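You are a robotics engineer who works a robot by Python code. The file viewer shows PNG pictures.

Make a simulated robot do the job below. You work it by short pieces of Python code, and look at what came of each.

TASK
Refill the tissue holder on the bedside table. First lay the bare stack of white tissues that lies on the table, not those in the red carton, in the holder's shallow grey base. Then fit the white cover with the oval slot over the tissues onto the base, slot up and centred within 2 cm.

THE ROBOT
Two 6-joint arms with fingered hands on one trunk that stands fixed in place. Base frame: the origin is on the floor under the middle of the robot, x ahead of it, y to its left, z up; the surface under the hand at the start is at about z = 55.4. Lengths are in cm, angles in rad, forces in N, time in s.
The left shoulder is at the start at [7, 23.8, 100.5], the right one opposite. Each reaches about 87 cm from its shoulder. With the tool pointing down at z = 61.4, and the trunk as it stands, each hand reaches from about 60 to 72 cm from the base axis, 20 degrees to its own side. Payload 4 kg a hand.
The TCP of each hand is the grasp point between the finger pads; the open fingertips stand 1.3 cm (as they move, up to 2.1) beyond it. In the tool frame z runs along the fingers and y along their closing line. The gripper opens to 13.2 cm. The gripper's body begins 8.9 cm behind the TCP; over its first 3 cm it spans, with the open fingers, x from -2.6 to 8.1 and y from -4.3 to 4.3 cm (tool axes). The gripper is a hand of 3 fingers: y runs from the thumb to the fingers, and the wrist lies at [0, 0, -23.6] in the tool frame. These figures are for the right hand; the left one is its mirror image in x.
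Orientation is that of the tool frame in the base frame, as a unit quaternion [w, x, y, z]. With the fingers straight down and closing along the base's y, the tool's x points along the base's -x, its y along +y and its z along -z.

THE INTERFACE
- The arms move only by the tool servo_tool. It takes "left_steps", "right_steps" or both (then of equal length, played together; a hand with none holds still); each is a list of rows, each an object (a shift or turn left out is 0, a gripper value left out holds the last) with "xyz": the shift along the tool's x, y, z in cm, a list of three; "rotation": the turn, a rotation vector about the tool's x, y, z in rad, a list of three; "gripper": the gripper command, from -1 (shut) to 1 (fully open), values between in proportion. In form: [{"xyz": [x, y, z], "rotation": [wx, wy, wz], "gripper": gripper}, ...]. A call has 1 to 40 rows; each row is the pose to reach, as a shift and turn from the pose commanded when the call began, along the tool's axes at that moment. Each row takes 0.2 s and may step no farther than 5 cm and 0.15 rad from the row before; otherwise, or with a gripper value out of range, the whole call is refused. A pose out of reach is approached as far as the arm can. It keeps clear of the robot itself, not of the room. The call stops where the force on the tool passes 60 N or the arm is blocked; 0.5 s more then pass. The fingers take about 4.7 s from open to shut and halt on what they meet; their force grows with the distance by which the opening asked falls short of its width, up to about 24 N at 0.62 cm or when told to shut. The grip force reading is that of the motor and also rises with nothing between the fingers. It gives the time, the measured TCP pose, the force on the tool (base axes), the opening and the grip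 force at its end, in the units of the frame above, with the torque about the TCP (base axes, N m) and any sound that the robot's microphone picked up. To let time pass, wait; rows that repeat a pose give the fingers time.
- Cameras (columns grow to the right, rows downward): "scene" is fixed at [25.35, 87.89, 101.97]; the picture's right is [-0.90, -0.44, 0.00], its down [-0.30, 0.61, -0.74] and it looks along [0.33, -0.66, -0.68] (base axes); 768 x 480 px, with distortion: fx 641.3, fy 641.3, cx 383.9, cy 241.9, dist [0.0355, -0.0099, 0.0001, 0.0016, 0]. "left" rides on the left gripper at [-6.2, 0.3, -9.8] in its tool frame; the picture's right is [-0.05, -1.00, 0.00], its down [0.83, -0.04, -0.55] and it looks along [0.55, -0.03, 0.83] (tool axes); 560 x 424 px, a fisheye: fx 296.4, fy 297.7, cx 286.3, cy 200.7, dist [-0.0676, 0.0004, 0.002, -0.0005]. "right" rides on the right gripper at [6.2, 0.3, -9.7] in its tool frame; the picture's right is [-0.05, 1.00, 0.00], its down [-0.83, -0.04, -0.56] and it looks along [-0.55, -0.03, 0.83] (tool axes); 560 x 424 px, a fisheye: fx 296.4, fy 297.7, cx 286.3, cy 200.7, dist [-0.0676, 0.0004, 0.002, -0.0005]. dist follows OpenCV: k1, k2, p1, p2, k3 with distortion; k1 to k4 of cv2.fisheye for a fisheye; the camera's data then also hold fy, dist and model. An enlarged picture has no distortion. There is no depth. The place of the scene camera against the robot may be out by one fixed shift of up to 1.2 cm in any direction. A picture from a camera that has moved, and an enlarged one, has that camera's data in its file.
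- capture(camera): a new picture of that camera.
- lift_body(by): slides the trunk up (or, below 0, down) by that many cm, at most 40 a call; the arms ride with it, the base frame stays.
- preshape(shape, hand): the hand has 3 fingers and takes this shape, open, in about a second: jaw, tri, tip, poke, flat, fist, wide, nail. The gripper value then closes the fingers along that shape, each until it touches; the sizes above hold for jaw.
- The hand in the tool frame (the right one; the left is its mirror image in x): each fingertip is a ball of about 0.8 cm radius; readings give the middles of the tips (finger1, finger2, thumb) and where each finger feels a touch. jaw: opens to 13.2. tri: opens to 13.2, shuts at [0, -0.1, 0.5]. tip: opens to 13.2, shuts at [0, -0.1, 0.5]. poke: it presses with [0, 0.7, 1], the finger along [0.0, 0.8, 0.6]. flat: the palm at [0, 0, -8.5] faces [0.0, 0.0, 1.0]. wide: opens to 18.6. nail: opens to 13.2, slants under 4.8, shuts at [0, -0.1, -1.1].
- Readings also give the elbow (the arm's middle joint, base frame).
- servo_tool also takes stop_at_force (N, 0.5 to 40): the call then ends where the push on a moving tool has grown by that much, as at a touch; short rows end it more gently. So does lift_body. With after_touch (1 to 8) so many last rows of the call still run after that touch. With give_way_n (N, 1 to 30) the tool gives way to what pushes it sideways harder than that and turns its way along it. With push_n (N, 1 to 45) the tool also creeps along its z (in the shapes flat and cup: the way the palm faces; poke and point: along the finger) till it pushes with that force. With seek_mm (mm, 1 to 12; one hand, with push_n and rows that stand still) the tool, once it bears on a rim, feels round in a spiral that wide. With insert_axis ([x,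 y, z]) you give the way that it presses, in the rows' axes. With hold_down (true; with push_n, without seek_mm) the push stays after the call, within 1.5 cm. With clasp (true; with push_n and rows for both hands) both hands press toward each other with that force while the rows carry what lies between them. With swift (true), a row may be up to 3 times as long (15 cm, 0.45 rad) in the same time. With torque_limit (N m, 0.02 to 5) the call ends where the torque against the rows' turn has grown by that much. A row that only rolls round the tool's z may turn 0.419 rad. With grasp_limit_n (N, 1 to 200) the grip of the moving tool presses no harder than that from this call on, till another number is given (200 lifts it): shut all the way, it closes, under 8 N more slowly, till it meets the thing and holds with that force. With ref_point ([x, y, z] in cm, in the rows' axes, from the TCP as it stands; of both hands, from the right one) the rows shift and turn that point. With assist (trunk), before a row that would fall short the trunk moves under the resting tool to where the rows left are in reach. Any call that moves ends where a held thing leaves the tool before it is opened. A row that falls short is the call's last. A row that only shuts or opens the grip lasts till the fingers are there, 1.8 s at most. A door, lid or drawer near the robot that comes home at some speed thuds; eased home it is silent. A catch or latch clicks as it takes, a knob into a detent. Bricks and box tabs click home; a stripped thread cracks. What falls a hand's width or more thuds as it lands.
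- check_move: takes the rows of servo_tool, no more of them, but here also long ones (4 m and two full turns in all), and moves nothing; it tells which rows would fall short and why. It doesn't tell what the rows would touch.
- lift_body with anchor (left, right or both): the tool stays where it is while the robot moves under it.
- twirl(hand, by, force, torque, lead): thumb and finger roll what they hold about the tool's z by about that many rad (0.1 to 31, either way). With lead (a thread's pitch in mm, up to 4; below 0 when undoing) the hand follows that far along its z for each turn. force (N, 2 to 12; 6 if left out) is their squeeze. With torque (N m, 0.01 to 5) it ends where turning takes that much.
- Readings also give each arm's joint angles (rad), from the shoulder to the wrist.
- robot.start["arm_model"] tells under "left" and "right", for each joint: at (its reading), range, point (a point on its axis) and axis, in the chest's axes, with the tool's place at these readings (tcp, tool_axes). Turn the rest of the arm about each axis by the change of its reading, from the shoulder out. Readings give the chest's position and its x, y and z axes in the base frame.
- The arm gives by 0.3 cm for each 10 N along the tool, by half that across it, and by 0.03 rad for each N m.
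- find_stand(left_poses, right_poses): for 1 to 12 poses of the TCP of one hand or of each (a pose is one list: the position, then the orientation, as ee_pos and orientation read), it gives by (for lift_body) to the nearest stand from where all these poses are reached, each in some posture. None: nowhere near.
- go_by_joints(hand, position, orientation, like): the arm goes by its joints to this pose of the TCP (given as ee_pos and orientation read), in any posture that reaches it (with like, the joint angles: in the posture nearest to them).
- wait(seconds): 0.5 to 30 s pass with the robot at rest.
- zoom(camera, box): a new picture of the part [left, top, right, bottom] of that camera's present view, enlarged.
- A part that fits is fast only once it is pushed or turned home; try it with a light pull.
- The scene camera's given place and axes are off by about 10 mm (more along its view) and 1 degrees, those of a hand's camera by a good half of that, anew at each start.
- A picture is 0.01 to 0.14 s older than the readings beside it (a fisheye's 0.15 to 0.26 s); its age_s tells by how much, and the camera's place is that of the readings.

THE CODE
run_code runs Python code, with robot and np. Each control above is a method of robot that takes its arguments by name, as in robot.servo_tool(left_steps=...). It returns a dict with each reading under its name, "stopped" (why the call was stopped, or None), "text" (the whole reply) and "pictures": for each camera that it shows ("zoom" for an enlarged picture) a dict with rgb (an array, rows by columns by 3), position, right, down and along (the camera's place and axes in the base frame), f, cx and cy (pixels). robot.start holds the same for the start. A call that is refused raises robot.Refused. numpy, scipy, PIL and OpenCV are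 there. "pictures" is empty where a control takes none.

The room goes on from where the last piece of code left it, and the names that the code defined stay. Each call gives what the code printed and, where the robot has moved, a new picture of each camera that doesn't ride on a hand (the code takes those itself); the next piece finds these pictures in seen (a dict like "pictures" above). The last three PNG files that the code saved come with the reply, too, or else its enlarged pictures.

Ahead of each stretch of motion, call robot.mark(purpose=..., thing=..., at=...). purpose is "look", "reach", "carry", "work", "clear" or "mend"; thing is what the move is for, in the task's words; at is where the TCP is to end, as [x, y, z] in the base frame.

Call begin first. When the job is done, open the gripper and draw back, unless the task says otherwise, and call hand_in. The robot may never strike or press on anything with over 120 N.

Request:
begin()

```text
The code runs in /workdir/runs/start0.
time_s: 0.0
left_ee_pos: [54.4, 23.9, 57.93]
left_orientation: [0.0, -0.001, 1.0, 0.0]
left_wrist_force: [-0.2, 0.0, -0.8]
left_ft_torque: [-0.03, -0.02, 0.0]
left_width: 13.2
left_gripper_force: 0.1
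left_shape: jaw
left_fingertips: [[-1.19, 7.42, 0.54], [1.19, 7.4, 0.54], [0.02, -7.5, 0.3]]
left_joint angles: [0.454, 0.0, 0.0, 1.492, 0.0, -1.944, 1.571]
left_elbow: [23.43, 23.84, 72.98]
right_ee_pos: [62.72, 1.77, 58.05]
right_orientation: [-0.001, 0.0, 1.0, -0.001]
right_wrist_force: [0.3, -0.5, -0.8]
right_ft_torque: [-0.04, -0.01, 0.02]
right_width: 13.19
right_gripper_force: 0.1
right_shape: jaw
right_fingertips: [[1.14, 7.4, 0.52], [-1.14, 7.43, 0.54], [0.01, -7.49, 0.45]]
right_joint angles: [1.194, -0.41, 0.0, 0.098, -0.152, -1.321, -1.15]
right_elbow: [35.46, -10.92, 92.55]
trunk travel left (down, up): [-45.1, 48.9]
chest position: [0.29, 0.09, 100.44]
chest axes: [[1.0, 0.0004, -0.0033], [-0.0004, 1.0, -0.0007], [0.0033, 0.0007, 1.0]]
at 0 s; pictures: scene
```

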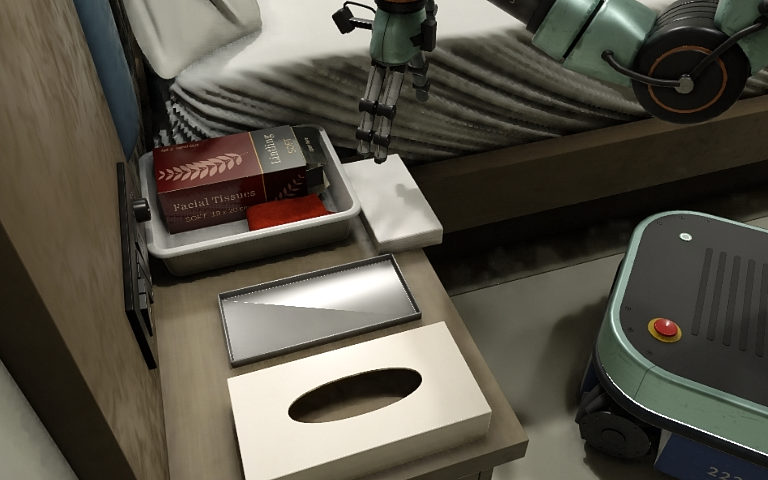

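```python
from PIL import Image
import cv2
print(robot.start.keys())
print(robot.start['arm_model'])
P={}
for c in ['scene','left','right']:
    r=robot.capture(camera=c)
    p=r['pictures'][c]; P[c]=p
    print(c,{k:v for k,v in p.items() if k!='rgb'})
    im=Image.fromarray(p['rgb']); im=im.resize((im.width*2,im.height*2),Image.LANCZOS); im.save(c+'.png')
```

```text
dict_keys(['stopped', 'text', 'time_s', 'left_ee_pos', 'left_orientation', 'left_wrist_force', 'left_ft_torque', 'left_width', 'left_gripper_force', 'left_shape', 'left_fingertips', 'left_joint angles', 'left_elbow', 'right_ee_pos', 'right_orientation', 'right_wrist_force', 'right_ft_torque', 'right_width', 'right_gripper_force', 'right_shape', 'right_fingertips', 'right_joint angles', 'right_elbow', 'trunk travel left (down, up)', 'chest position', 'chest axes', 'pictures', 'arm_model'])
{'left': {'at': [0.45344, 0.0, 0.0, 1.49226, 0.0, -1.94342, 1.5708], 'range': [[-1.15192, 2.96706], [-0.40143, 2.56563], [0.0, 0.0], [0.03491, 2.51327], [-2.86234, 2.86234], [-2.00713, 2.00713], [-3.00197, 3.00197]], 'point': [[6.67, 16.72, 0.08], [6.67, 23.7, 0.08], [10.91, 23.7, -8.55], [23.49, 23.72, -27.37], [33.98, 23.72, -26.42], [53.91, 23.71, -18.5], [53.94, 23.72, -24.0]], 'axis': [[0.0, -1.0, -0.0007], [0.8975, -0.0003, 0.441], [0.0, 0.0, 0.0], [0.0, -1.0, -0.0008], [-0.9293, 0.0002, -0.3693], [0.0, -1.0, -0.0008], [-0.0056, -0.0008, 1.0]], 'slides': [False, False, False, False, False, False, False], 'tcp': [54.05, 23.73, -42.13], 'tool_axes': [[-1.0, 0.0, -0.0056], [0.0, 1.0, 0.0008], [0.0056, 0.0008, -1.0]]}, 'right': {'at': [1.19433, -0.40945, 0.0, 0.09704, -0.15254, -1.32121, -1.14965], 'range': [[-1.15192, 2.96706], [-0.40143, 2.56563], [0.0, 0.0], [0.03491, 2.51327], [-2.86234, 2.86234], [-2.00713, 2.00713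], [-3.00197, 3.00197]], 'point': [[6.67, -16.86, 0.05], [6.67, -23.84, 0.05], [14.88, -20.01, -3.16], [35.14, -11.07, -7.87], [43.24, -6.95, -13.19], [62.24, 1.55, -18.39], [62.27, 1.55, -23.89]], 'axis': [[0.0, -1.0, -0.0007], [-0.3645, 0.0006, -0.9312], [0.0, 0.0, 0.0], [0.3707, -0.9172, -0.1458], [0.8855, 0.3964, -0.2423], [0.409, -0.9126, 0.0017], [0.0051, 0.0004, -1.0]], 'slides': [False, False, False, False, False, False, False], 'tcp': [62.36, 1.56, -42.02], 'tool_axes': [[-1.0, -0.0002, -0.0051], [-0.0002, 1.0, 0.0004], [0.0051, 0.0004, -1.0]]}}
scene {'position': array([ 25.35,  87.89, 101.97]), 'right': array([-0.8957, -0.4447,  0.    ]), 'down': array([-0.3009,  0.6059, -0.7364]), 'along': array([ 0.3275, -0.6596, -0.6765]), 'f': 641.3, 'cx': 383.9, 'cy': 241.9, 'fy': 641.3, 'dist': array([ 0.0355, -0.0099,  0.0001,  0.0016,  0.    ]), 'model': 'radial', 'age_s': 0.03}
left {'position': array([60.65, 24.27, 67.62]), 'right': array([ 0.0499, -0.9987,  0.0011]), 'down': array([-0.8293, -0.0409,  0.5572]), 'along': array([-0.5565, -0.0287, -0.8304]), 'f': 296.4, 'cx': 286.3, 'cy': 200.7, 'fy': 297.7, 'dist': array([-0.0676,  0.0004,  0.002 , -0.0005]), 'model': 'fisheye', 'age_s': 0.205}
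right {'position': array([56.4 ,  2.17, 67.81]), 'right': array([0.0514, 0.9987, 0.0012]), 'down': array([ 0.8307, -0.0434,  0.555 ]), 'along': array([ 0.5544, -0.0275, -0.8318]), 'f': 296.4, 'cx': 286.3, 'cy': 200.7, 'fy': 297.7, 'dist': array([-0.0676,  0.0004,  0.002 , -0.0005]), 'model': 'fisheye', 'age_s': 0.223}
at 0 s; pictures: scene.png, left.png, right.png
```

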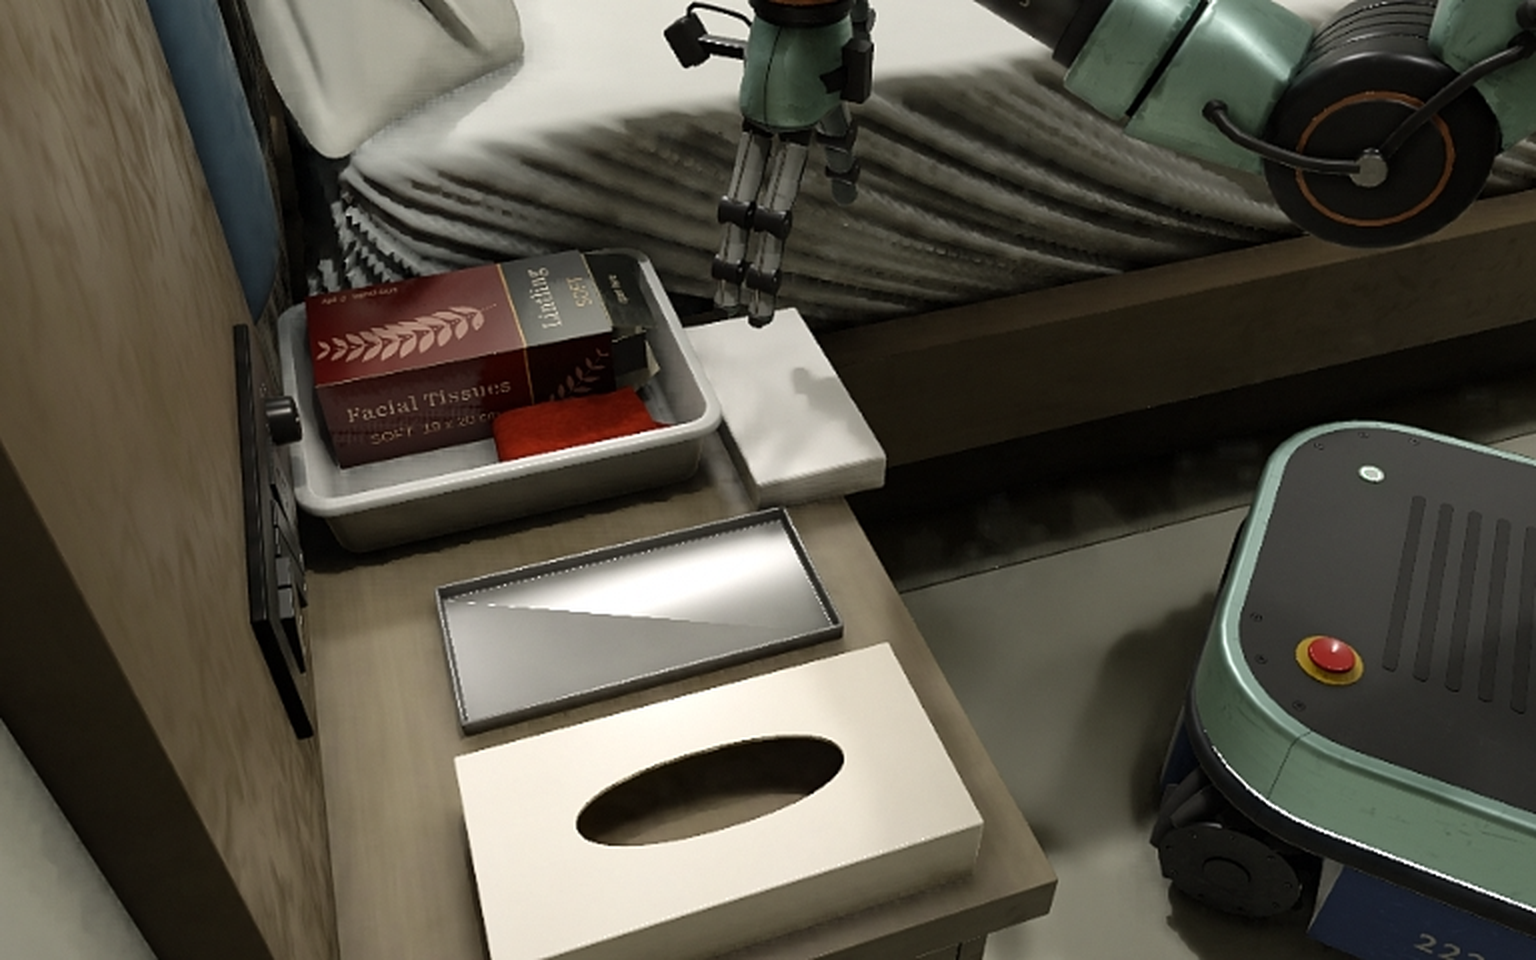

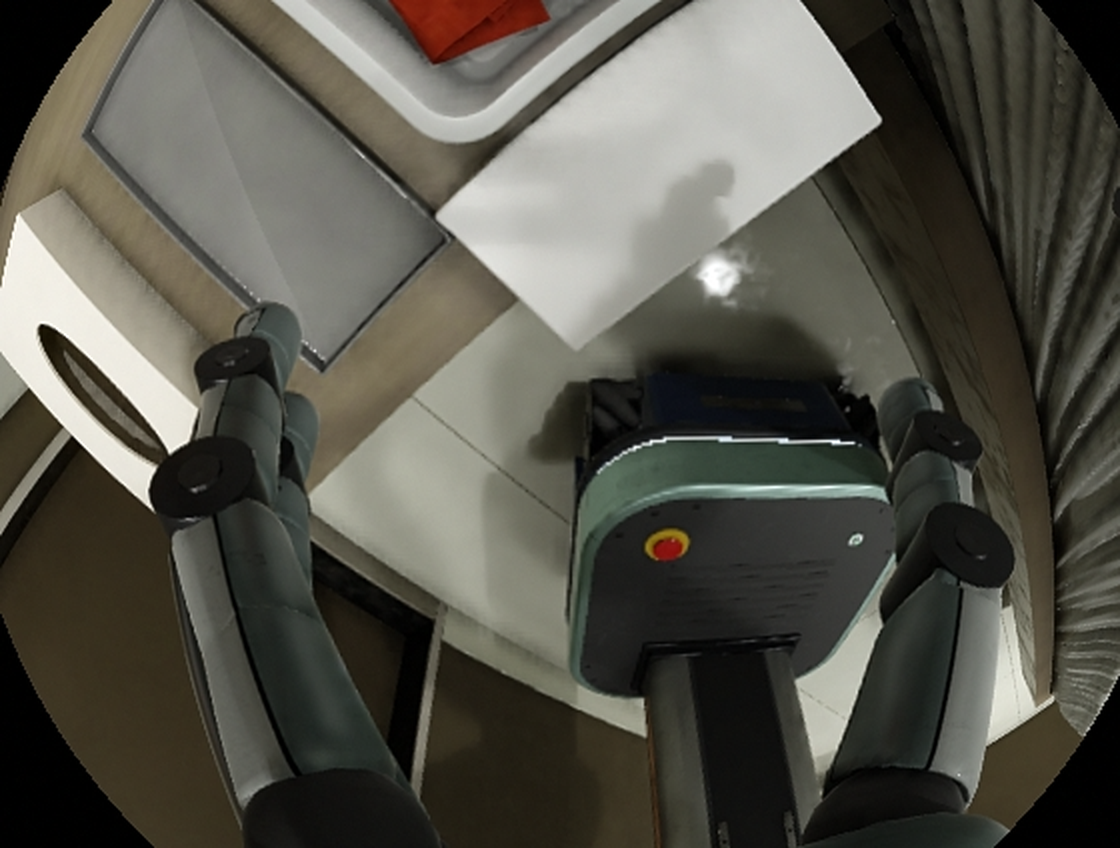

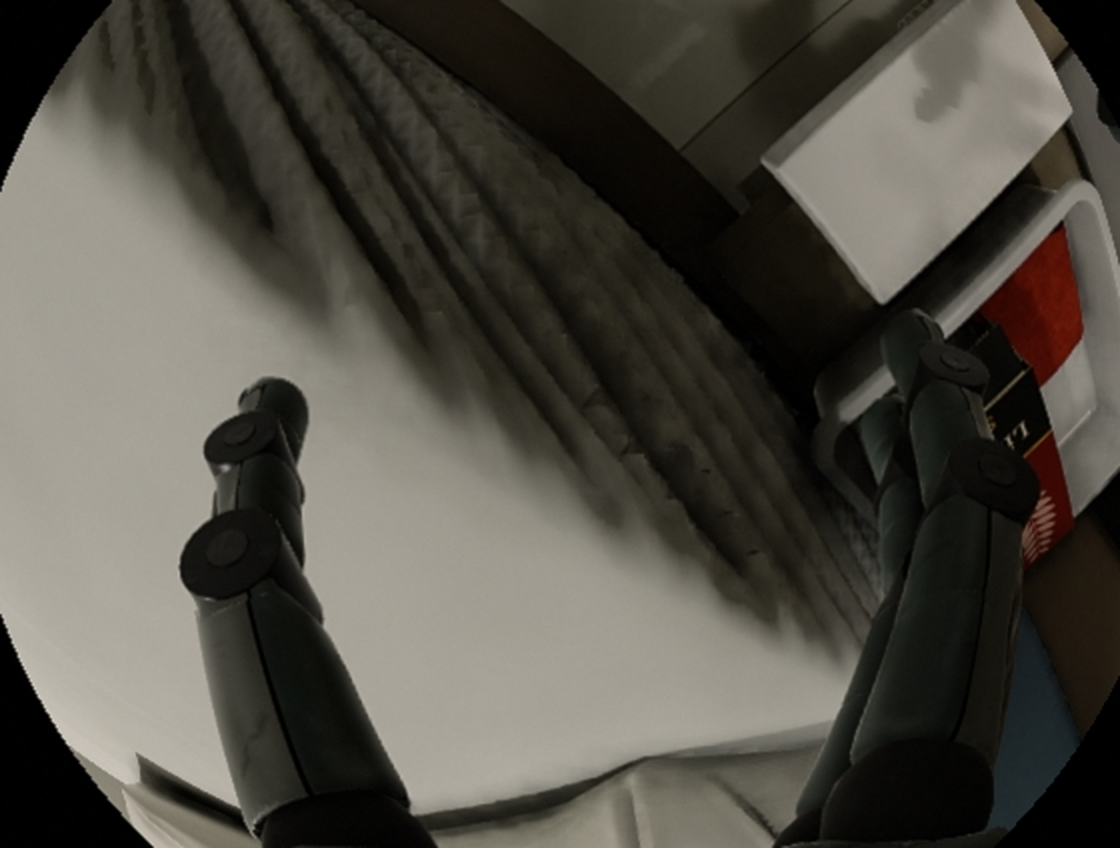

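```python
from scipy.spatial.transform import Rotation as Rot
np.set_printoptions(precision=2,suppress=True)
def ray(p,uv):
    K=np.array([[p['f'],0,p['cx']],[0,p.get('fy',p['f']),p['cy']],[0,0,1.]])
    pts=np.array(uv,float).reshape(1,1,2)
    m=p.get('model')
    if m=='fisheye': n=cv2.fisheye.undistortPoints(pts,K,np.array(p['dist'],float))[0,0]
    elif p.get('dist') is not None: n=cv2.undistortPoints(pts,K,np.array(p['dist'],float))[0,0]
    else: n=np.array([(uv[0]-K[0,2])/K[0,0],(uv[1]-K[1,2])/K[1,1]])
    d=n[0]*np.array(p['right'])+n[1]*np.array(p['down'])+np.array(p['along'])
    return np.array(p['position'],float),d/np.linalg.norm(d)
def proj(p,X):
    X=np.atleast_2d(np.array(X,float))-p['position']
    C=np.stack([X@p['right'],X@p['down'],X@p['along']],1)
    K=np.array([[p['f'],0,p['cx']],[0,p.get('fy',p['f']),p['cy']],[0,0,1.]])
    if p.get('model')=='fisheye': return cv2.fisheye.projectPoints(C.reshape(1,-1,3),np.zeros(3),np.zeros(3),K,np.array(p['dist'],float))[0].reshape(-1,2)
    d=p.get('dist'); d=np.zeros(5) if d is None else np.array(d,float)
    return cv2.projectPoints(C,np.zeros(3),np.zeros(3),K,d)[0].reshape(-1,2)
def onz(p,uv,z):
    o,d=ray(p,uv); return o+d*(z-o[2])/d[2]
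def tri(*obs):
    A=np.zeros((3,3));b=np.zeros(3);R=[]
    for p,uv in obs:
        o,d=ray(p,uv);M=np.eye(3)-np.outer(d,d);A+=M;b+=M@o;R.append((o,M))
    X=np.linalg.solve(A,b)
    return X,[round(float(np.linalg.norm(M@(X-o))),2) for o,M in R]
S,L,R_=P['scene'],P['left'],P['right']
h=lambda x,y:(x/2-.25,y/2-.25)
print('stack near-out',tri((S,h(886,457)),(L,h(577,350))))
print('stack near-in',tri((S,h(757,487)),(L,h(436,216)),(R_,h(1070,112))))
print('stack far-out',tri((S,h(796,308)),(L,h(881,121)),(R_,h(775,168))))
print('base',tri((S,h(843,626)),(L,h(323,371))),tri((S,h(783,507)),(L,h(452,238))),tri((S,h(463,728)),(L,h(82,135))))
print('cover',tri((S,h(455,757)),(L,h(18,214))))
Z={}
for n,b in {'z1':[320,130,480,280],'z2':[200,230,440,380],'z3':[210,300,540,480]}.items():
    p=robot.zoom(camera='scene',box=b)['pictures']['zoom'];Z[n]=p;Image.fromarray(p['rgb']).save(n+'.png');print(p['rgb'].shape,{k:v for k,v in p.items() if k!='rgb'})
```

```text
stack near-out (array([47.55, 23.7 , 42.98]), [0.51, 0.51])
stack near-in (array([54.31, 30.34, 42.93]), [0.51, 0.89, 0.48])
stack far-out (array([60.74, 10.74, 43.36]), [0.46, 0.7, 0.35])
base (array([44.55, 37.74, 40.92]), [0.43, 0.43]) (array([52.42, 29.83, 41.18]), [0.57, 0.57]) (array([61.13, 54.8 , 40.59]), [0.52, 0.52])
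cover (array([57.91, 58.73, 44.7 ]), [0.55, 0.55])
(480, 768, 3) {'position': array([ 25.35,  87.89, 101.97]), 'right': array([-0.9 , -0.44,  0.  ]), 'down': array([-0.3 ,  0.61, -0.74]), 'along': array([ 0.33, -0.66, -0.68]), 'f': 2054.1, 'cx': 332.6, 'cy': 357.8, 'age_s': 0.03}
(480, 768, 3) {'position': array([ 25.35,  87.89, 101.97]), 'right': array([-0.9 , -0.44,  0.  ]), 'down': array([-0.3 ,  0.61, -0.74]), 'along': array([ 0.33, -0.66, -0.68]), 'f': 2055.0, 'cx': 588.2, 'cy': 38.1, 'age_s': 0.03}
(480, 768, 3) {'position': array([ 25.35,  87.89, 101.97]), 'right': array([-0.9 , -0.44,  0.  ]), 'down': array([-0.3 ,  0.61, -0.74]), 'along': array([ 0.33, -0.66, -0.68]), 'f': 1496.2, 'cx': 405.0, 'cy': -86.5, 'age_s': 0.03}
at 0 s; pictures: z1.png, z2.png, z3.png
```

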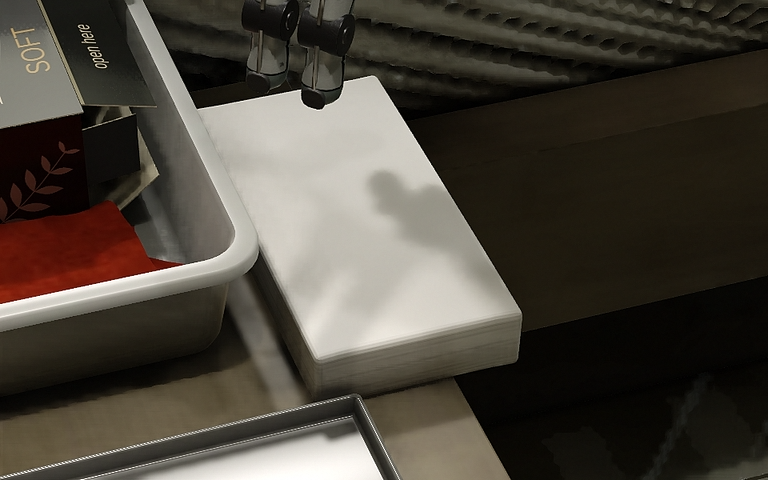

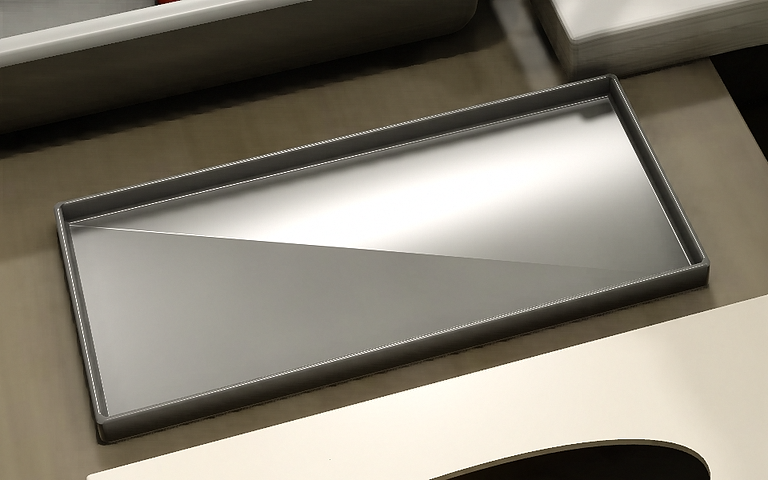

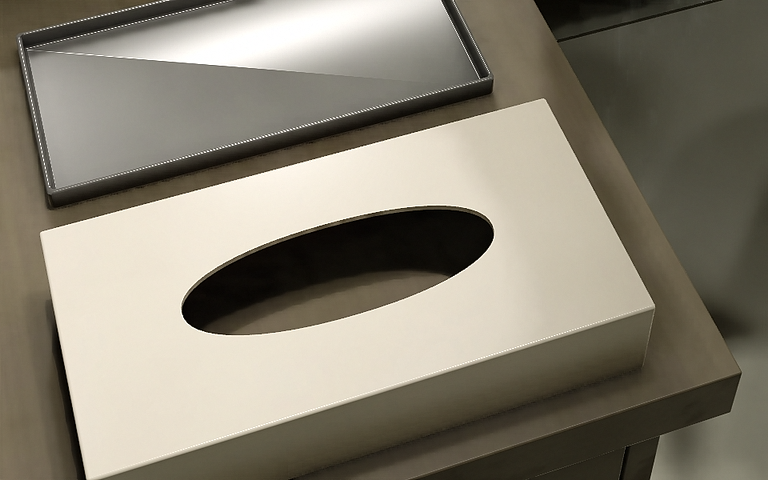

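```python
for n,(c,b) in {'l1':('left',[130,0,450,200]),'l2':('left',[0,0,250,260]),'r1':('right',[360,0,560,240])}.items():
    p=robot.zoom(camera=c,box=b)['pictures']['zoom'];Z[n]=p
    im=Image.fromarray(p['rgb']); im=im.resize((im.width*2,im.height*2),Image.LANCZOS); im.save(n+'.png');print(p['rgb'].shape,{k:v for k,v in p.items() if k!='rgb'})
```

```text
(560, 560, 3) {'position': array([60.65, 24.27, 67.62]), 'right': array([ 0.05, -1.  ,  0.  ]), 'down': array([-0.83, -0.04,  0.56]), 'along': array([-0.56, -0.03, -0.83]), 'f': 345.0, 'cx': 270.5, 'cy': 456.8, 'age_s': 0.205}
(560, 560, 3) {'position': array([60.65, 24.27, 67.62]), 'right': array([ 0.05, -1.  ,  0.  ]), 'down': array([-0.83, -0.04,  0.56]), 'along': array([-0.56, -0.03, -0.83]), 'f': 223.1, 'cx': 478.4, 'cy': 478.4, 'age_s': 0.205}
(560, 560, 3) {'position': array([56.4 ,  2.17, 67.81]), 'right': array([0.05, 1.  , 0.  ]), 'down': array([ 0.83, -0.04,  0.56]), 'along': array([ 0.55, -0.03, -0.83]), 'f': 236.9, 'cx': 51.8, 'cy': 507.8, 'age_s': 0.223}
at 0 s; pictures: l1.png, l2.png, r1.png
```

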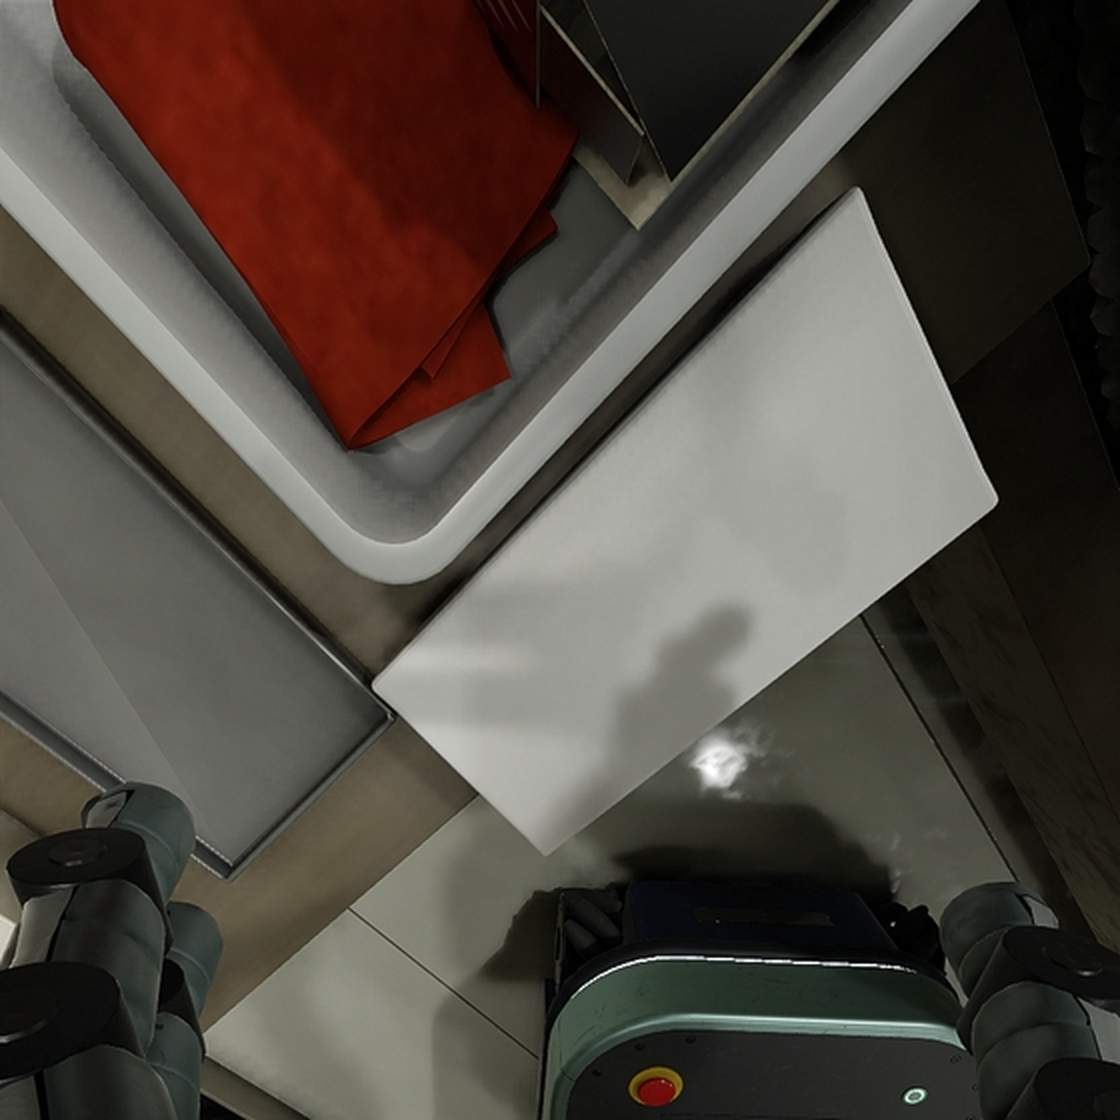

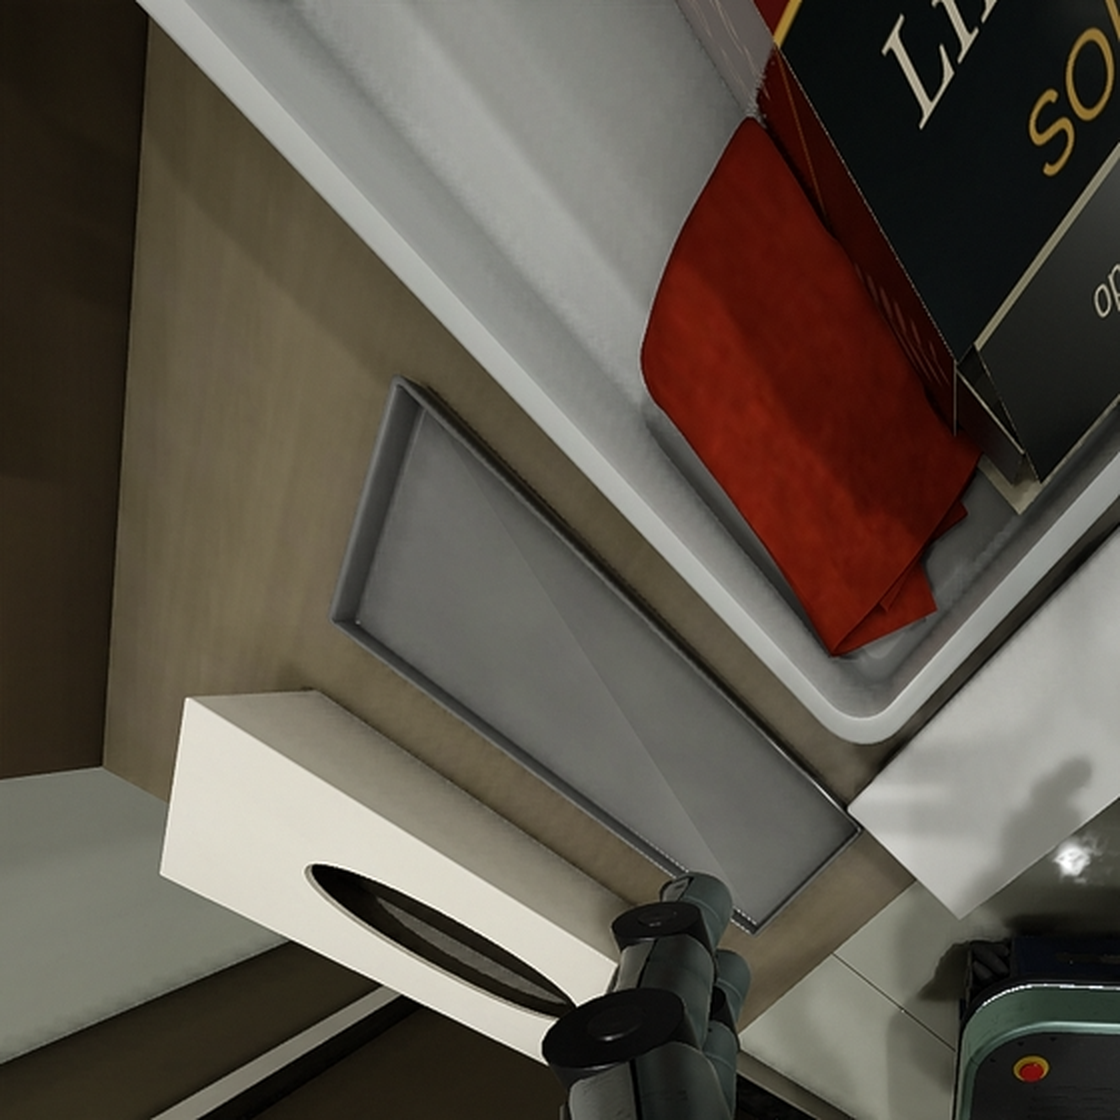

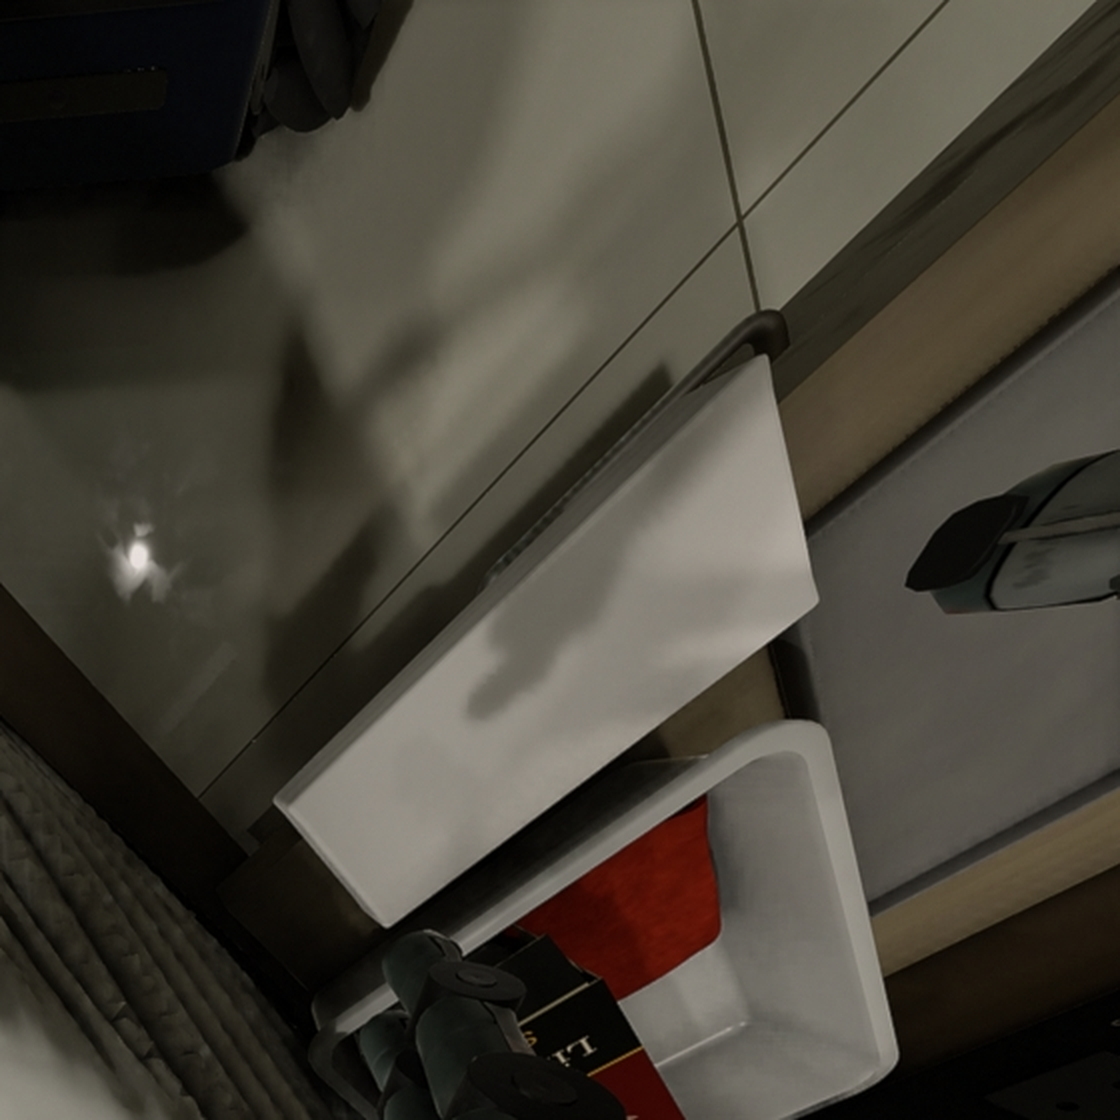

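```python
from scipy.optimize import least_squares
def adj(p,d):
    q=dict(p);M=np.stack([p['right'],p['down'],p['along']],1)
    q['position']=p['position']+M@d[:3];M2=M@Rot.from_rotvec(d[3:6]).as_matrix()
    q['right'],q['down'],q['along']=M2.T;return q
# box: cx,cy,yaw(u axis = away from robot ~45deg), Lu, Lv, ztop
def corner(b,su,sv,z=None):
    u=np.array([np.cos(b[2]),np.sin(b[2])]);v=np.array([-u[1],u[0]])
    return np.r_[b[:2]+su*b[3]/2*u+sv*b[4]/2*v,b[5] if z is None else z]
obs=[('z1','s',1,1,1,(316,360)),('z1','s',-1,1,1,(522,313)),('z1','s',-1,-1,1,(375,75)),('z1','s',-1,1,0,(519,361)),
('l1','s',1,1,1,h(371,686)),('l1','s',-1,1,1,h(545,857)),('l1','s',-1,-1,1,h(999,500)),('l1','s',1,-1,1,h(859,186)),
('r1','s',1,1,1,h(819,601)),('r1','s',-1,1,1,h(768,354)),('r1','s',-1,-1,1,h(288,806)),('r1','s',1,-1,1,h(386,929)),
('z2','b',-1,-1,1,(614,73)),('z2','b',-1,1,1,(711,262)),('z2','b',1,1,1,(98,424)),('z2','b',1,-1,1,(55,203)),('z2','b',-1,1,0,(709,285)),('z2','b',1,1,0,(101,445)),
('l2','b',-1,-1,1,h(862,830)),('l2','b',-1,1,1,h(753,935)),('l2','b',1,1,1,h(330,621)),('l2','b',1,-1,1,h(396,375)),('l1','b',-1,-1,1,h(397,717)),('l1','b',-1,1,1,h(231,880)),
('z3','c',-1,-1,1,(545,98)),('z3','c',-1,1,1,(655,305)),('z3','c',1,1,1,(87,481)),('z3','c',1,-1,1,(40,232)),('z3','c',-1,1,0,(642,369)),
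('l2','c',1,-1,1,h(187,698)),('l2','c',1,1,1,h(160,873)),('l2','c',1,-1,0,h(318,690))]
st=robot.start
def qR(q): return Rot.from_quat([q[1],q[2],q[3],q[0]])
tipsL=np.array(st['left_ee_pos'])+qR(st['left_orientation']).apply(st['left_fingertips'])
print(tipsL,proj(Z['z1'],tipsL),proj(Z['l1'],tipsL)*2,proj(Z['r1'],tipsL)*2)
x0=np.r_[np.zeros(18),57.5,20.5,.78,9.5,18.5,43, 56.8,42.3,.78,23.8,11.2,41.2, 45,55,.78,25,12.5,45, 40]
extra=[]
def unpack(x): return {'z':x[:6],'l':x[6:12],'r':x[12:18]},{'s':x[18:24],'b':x[24:30],'c':x[30:36]},x[36]
def res(x):
    D,B,zt=unpack(x);r=[]
    for n,o,su,sv,top,uv in obs:
        p=adj(Z[n],D[n[0]]);X=corner(B[o],su,sv,None if top else zt)
        r+=list((proj(p,X)[0]-uv)/(1.5 if n[0]=='z' else 1.0))
    for n,X,uv,s in extra: r+=list((proj(adj(Z[n],D[n[0]]),X)[0]-uv)/s)
    r+=list(D['z']/[.7,.7,1,.012,.012,.012])+list(D['l']/[.35,.35,.5,.007,.007,.007])+list(D['r']/[.35,.35,.5,.007,.007,.007])
    return np.array(r)
sol=least_squares(res,x0);D,B,zt=unpack(sol.x)
np.set_printoptions(precision=3)
print(D,B,zt,sol.fun.round(1));print(np.sqrt(np.diag(np.linalg.inv(sol.jac.T@sol.jac)))[18:])
p=robot.zoom(camera='scene',box=[310,0,470,180])['pictures']['zoom'];Z['z4']=p;im=Image.fromarray(p['rgb']);im.resize((1536,960),Image.LANCZOS).save('z4.png')
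p=robot.zoom(camera='scene',box=[120,110,400,290])['pictures']['zoom'];Z['z5']=p;im=Image.fromarray(p['rgb']);im.resize((1536,960),Image.LANCZOS).save('z5.png')
print(proj(adj(Z['z4'],D['z']),tipsL)*2)
```

```text
[[55.58 31.32 57.39]
 [53.2  31.3  57.39]
 [54.4  16.4  57.63]] [[ 281.7    77.96]
 [ 338.65   93.97]
 [ 469.5  -102.1 ]] [[ 87.42 803.12]
 [130.52 924.4 ]
 [974.27 910.31]] [[1962.09  521.01]
 [2353.13  260.16]
 [1062.53  475.94]]
{'z': array([ 0.038, -0.003,  1.247,  0.001,  0.007,  0.005]), 'l': array([-0.501, -0.267, -0.489, -0.002,  0.004, -0.   ]), 'r': array([-0.431, -0.261, -0.488,  0.007, -0.004, -0.005])} {'s': array([57.206, 20.4  ,  0.779,  9.24 , 18.835, 43.021]), 'b': array([56.609, 42.114,  0.781, 23.467, 11.227, 41.395]), 'c': array([44.798, 54.121,  0.779, 24.524, 12.326, 45.199])} 40.195446272301886 [ 1.2 -0.2  0.1  0.1 -0.1 -0.4 -0.6  0.4  0.3 -0.4 -0.4 -0.7 -0.1  0.6
 -0.3 -0.5 -0.2  0.8 -0.1 -0.9  0.2  0.8 -0.1 -0.7 -0.2  0.  -0.3  0.9
 -0.1 -0.4 -1.1  1.1  0.2 -0.8  1.5 -0.8  0.6 -0.1  1.   0.9 -0.2 -0.3
  0.3 -0.6 -0.5  0.  -1.2  1.2 -0.4  0.1  0.1  0.8 -0.3 -0.2 -0.6  0.2
  0.3 -0.7 -0.6 -0.   0.4  0.1  1.3  0.4  0.1 -0.   1.2  0.1  0.6  0.4
 -1.4 -0.8 -1.  -0.3  0.6 -0.1 -1.2 -0.7 -1.   1.  -0.5 -0.8]
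[0.279 0.252 0.005 0.104 0.199 0.407 0.285 0.343 0.005 0.249 0.126 0.417
 0.318 0.438 0.005 0.27  0.143 0.395 0.426]
[[619.871 820.187]
 [716.966 846.963]
 [937.673 513.896]]
at 0 s; pictures: z4.png, z5.png
```

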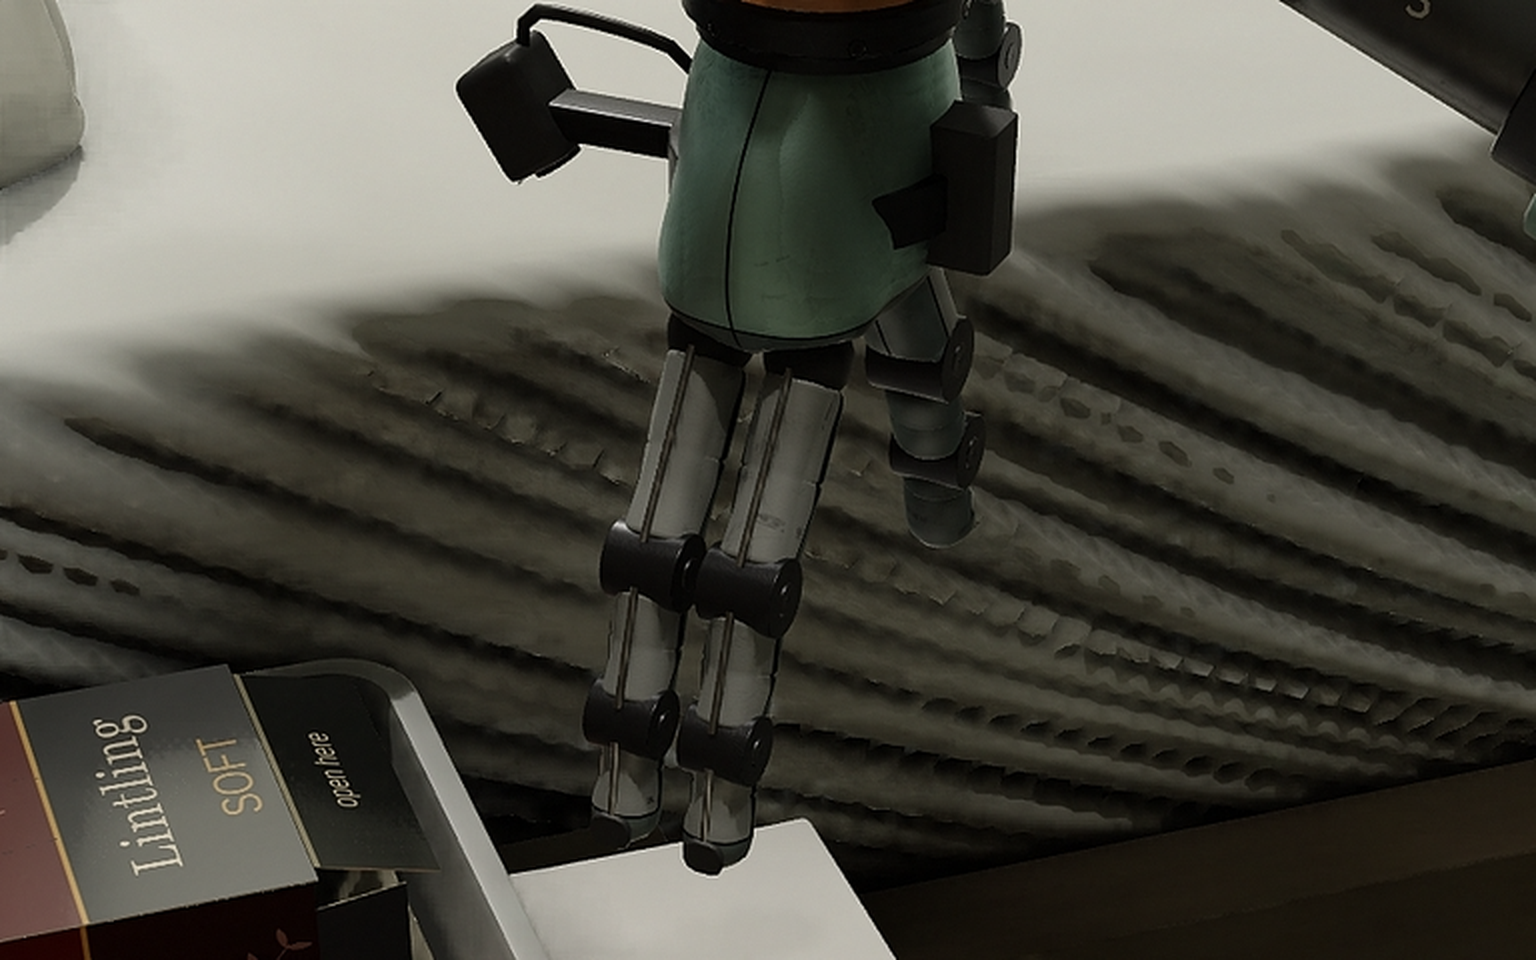

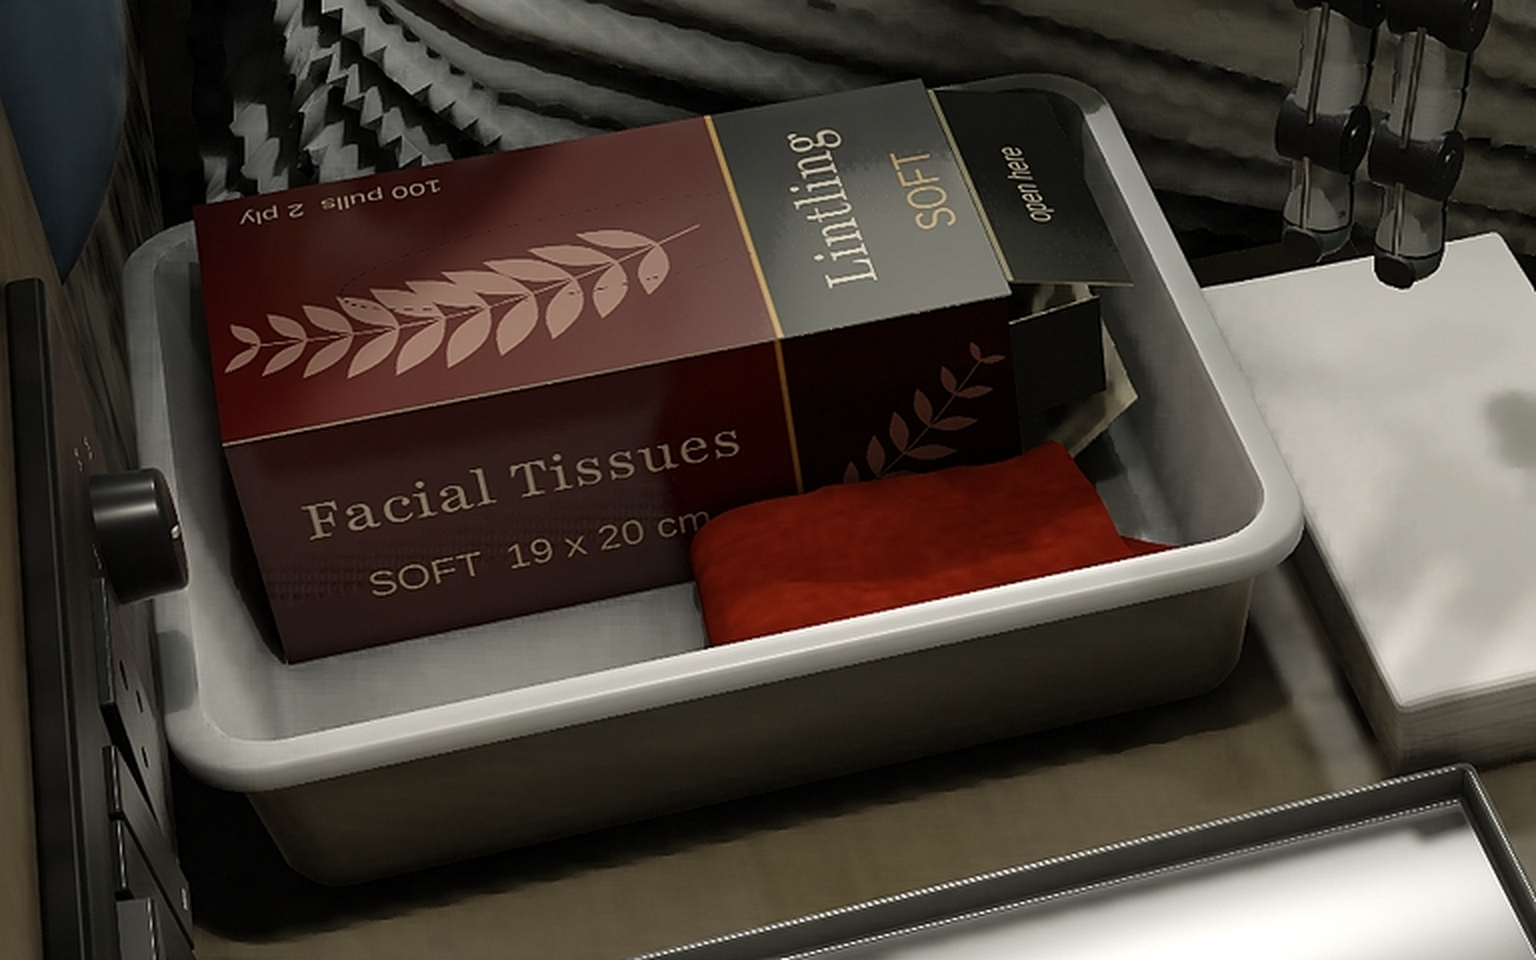

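```python
extra=[('z4',tipsL[0],h(628,816),2.5),('z4',tipsL[1],h(720,845),2.5),('z4',tipsL[2],h(940,519),2.5),('l1',tipsL[0],h(139,835),4),('l1',tipsL[1],h(175,945),4),('l1',tipsL[2],h(993,928),4)]
sol=least_squares(res,x0);D,B,zt=unpack(sol.x);print(D,B,zt,sol.fun[-30:].round(1))
A={n:adj(Z[n],D[n[0]]) for n in Z}
yaw=0.78;U=np.array([np.cos(yaw),np.sin(yaw),0]);V=np.array([-U[1],U[0],0]);W=np.array([0,0,1.])
T=np.stack([U,V,W]);uvw=lambda X:np.array(X)@T.T;xyz=lambda q:np.array(q,float)@T
for o in B: print(o,[uvw(corner(B[o],a,b)).round(2) for a,b in[(-1,-1),(-1,1),(1,1),(1,-1)]])
for z in [45,46,47,48]:
    print(z,'L',[uvw(onz(A['l1'],h(*q),z))[0].round(2) for q in[(460,552),(700,293),(975,2)]],'S',[uvw(onz(A['z5'],h(*q),z))[0].round(2) for q in[(1290,470),(1203,292),(1115,120)]],'R',[uvw(onz(A['r1'],h(*q),z))[0].round(2) for q in[(705,759),(455,933)]])
    print('  side L',[uvw(onz(A['l2'],h(*q),z))[1].round(2) for q in[(820,722),(137,2)]],'S',[uvw(onz(A['z5'],h(*q),z))[1].round(2) for q in[(1230,578),(300,788)]])
print('table',[uvw(onz(A[n],q,zt)).round(1) for n,q in [('z3',(742,373)),('z3',(533,0)),('z1',(455,377)),('l1',h(478,797)),('l1',h(953,381)),('l1',h(1090,265)),('l2',h(103,767)),('l2',h(148,20))]])
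X,e=tri((A['z5'],h(1010,295)),(A['l2'],h(955,366)));print('carton',uvw(X),e)
X,e=tri((A['z5'],h(1132,286)),(A['l2'],h(1038,482)));print('flap',uvw(X),e)
print('tub bottom',uvw(onz(A['z5'],h(1215,690),zt)),uvw(onz(A['z5'],h(330,885),zt)))
```

```text
{'z': array([-0.104,  0.102,  0.985,  0.001,  0.007,  0.006]), 'l': array([-0.58 , -0.361, -0.512, -0.001,  0.003,  0.   ]), 'r': array([-0.389, -0.233, -0.44 ,  0.006, -0.004, -0.005])} {'s': array([57.284, 20.482,  0.778,  9.262, 18.87 , 42.948]), 'b': array([56.715, 42.247,  0.78 , 23.535, 11.261, 41.306]), 'c': array([44.877, 54.299,  0.778, 24.605, 12.372, 45.114])} 40.10550816969037 [-0.5  0.4  0.5 -0.1  0.3 -1.2  0.  -0.8  0.1 -0.3 -0.9  0.2 -0.1  0.1
  1.   0.1  0.6  0.5 -1.7 -1.  -1.  -0.2  0.4  0.1 -1.1 -0.7 -0.9  0.9
 -0.5 -0.7]
s [array([ 50.48, -35.15,  42.95]), array([ 50.51, -16.28,  42.95]), array([ 59.78, -16.3 ,  42.95]), array([ 59.74, -35.17,  42.95])]
b [array([ 58.26, -15.48,  41.31]), array([58.26, -4.22, 41.31]), array([81.8 , -4.22, 41.31]), array([ 81.8 , -15.48,  41.31])]
c [array([57.77,  0.88, 45.11]), array([57.8 , 13.25, 45.11]), array([82.41, 13.2 , 45.11]), array([82.38,  0.83, 45.11])]
45 L [np.float64(60.68), np.float64(60.73), np.float64(60.7)] S [np.float64(60.35), np.float64(60.31), np.float64(60.37)] R [np.float64(61.2), np.float64(61.13)]
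  side L [np.float64(-19.13), np.float64(-19.12)] S [np.float64(-20.17), np.float64(-19.9)]
46 L [np.float64(60.7), np.float64(60.75), np.float64(60.72)] S [np.float64(60.7), np.float64(60.65), np.float64(60.71)] R [np.float64(60.33), np.float64(60.26)]
  side L [np.float64(-19.4), np.float64(-19.39)] S [np.float64(-19.03), np.float64(-18.76)]
47 L [np.float64(60.71), np.float64(60.76), np.float64(60.73)] S [np.float64(61.04), np.float64(61.0), np.float64(61.06)] R [np.float64(59.45), np.float64(59.39)]
  side L [np.float64(-19.67), np.float64(-19.67)] S [np.float64(-17.89), np.float64(-17.63)]
48 L [np.float64(60.72), np.float64(60.77), np.float64(60.74)] S [np.float64(61.39), np.float64(61.34), np.float64(61.4)] R [np.float64(58.58), np.float64(58.52)]
  side L [np.float64(-19.95), np.float64(-19.94)] S [np.float64(-16.74), np.float64(-16.49)]
table [array([53.6, 14.9, 40.1]), array([53.6, -9.9, 40.1]), array([ 53.5, -16.3,  40.1]), array([ 53.4, -15. ,  40.1]), array([ 53.5, -36.5,  40.1]), array([ 53.5, -40.6,  40.1]), array([89.9, 14.9, 40.1]), array([ 89.8, -17.6,  40.1])]
carton [ 66.159 -29.967  47.809] [0.01, 0.01]
flap [ 62.729 -30.578  46.906] [0.02, 0.02]
tub bottom [ 63.304 -21.479  40.106] [ 86.255 -21.642  40.106]
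at 0 s; pictures: none, as the robot has not moved
```

```python
def Rdown(a):  # tool z down; tool y turned by a from base +y
    return Rot.from_rotvec([0,0,a])*qR([0,0,1,0])
def quat(R): q=R.as_quat();return [q[3],q[0],q[1],q[2]]
cur={'p':np.array(st['left_ee_pos']),'R':qR(st['left_orientation'])}
def rows_for(poses):
    out=[]
    for p,R,g in poses:
        d={'xyz':[float(v) for v in cur['R'].inv().apply(np.array(p)-cur['p'])],'rotation':[float(v) for v in (cur['R'].inv()*R).as_rotvec()]}
        if g is not None:d['gripper']=float(g)
        out.append(d)
    return out
def show(r):
    R=qR(r['left_orientation']);y=R.apply([0,1,0])
    print('stop',r['stopped'],'t',r['time_s'],'uvw',uvw(r['left_ee_pos']),'y',uvw(y),'z',uvw(R.apply([0,0,1])),'F',uvw(r['left_wrist_force']),'T',uvw(r['left_ft_torque']),'w',r['left_width'],'gf',r['left_gripper_force'],'tips',r['left_fingertips'])
    for l in r['text'].split('\n'):
        if any(k in l for k in['touch','sound','heard','short']):print(l)
def play(poses,**k):
    global last
    r=robot.servo_tool(left_steps=rows_for(poses),**k);last=r
    if r['stopped']: cur['p']=np.array(r['left_ee_pos']);cur['R']=qR(r['left_orientation'])
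    else: cur['p']=np.array(poses[-1][0]);cur['R']=poses[-1][1]
    show(r);return r
a_g=0.778+np.pi/2-2*np.pi   # y = -U
a_p=0.780-np.pi             # y = -V
print(uvw(Rdown(a_g).apply([0,1,0])),uvw(Rdown(a_p).apply([0,1,0])))
ss=lambda t:t*t*(3-2*t)
pre=xyz([55.13,-18.3,49.5]);p0=cur['p'].copy()
N=28
path1=[(p0+(pre-p0)*ss(i/N),Rdown(a_g*i/N),1+(0.6-1)*min(1,i/10)) for i in range(1,N+1)]
more=[(xyz([55.13,-18.3,42.8]),Rdown(a_g),None),(xyz([54.8,-18.3,53]),Rdown(a_g),None),(xyz([62.7,-9.85,53]),Rdown(a_p),None),(xyz([62.7,-9.85,43]),Rdown(a_p),None),(xyz([62.7,-9.85,51]),Rdown(a_p),None),(xyz([70.1,7,51]),Rdown(a_p),None),(xyz([70.1,7,43]),Rdown(a_p),None),(xyz([70.1,7,49]),Rdown(a_p),None),(xyz([70.1,-9.85,49]),Rdown(a_p),None),(xyz([70.1,-9.85,43]),Rdown(a_p),None)]
print(robot.check_move(left_steps=rows_for(path1+more))['text'])
print(robot.find_stand(left_poses=[[float(v) for v in list(p)+quat(R)] for p,R,g in more])['text'])
```

```text
[-1.     0.002  0.   ] [ 0. -1.  0.]
left hand would fall short: row 23, 24, 25, 26, 27, 28, 29, 30, 31 (row 23: joint 6 at its end (1 is at the shoulder); short by 0.1 cm and 1.606 rad; another posture of the arm reaches the last pose; with assist the robot looks for a place from which the rows are in reach)
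left fingertips at the last pose, as now bent (base frame): [[61.1, 36.1, 42.6], [62.8, 37.7, 42.6], [51.5, 47.5, 42.7]]
by: None
at 0 s; pictures: scene
```

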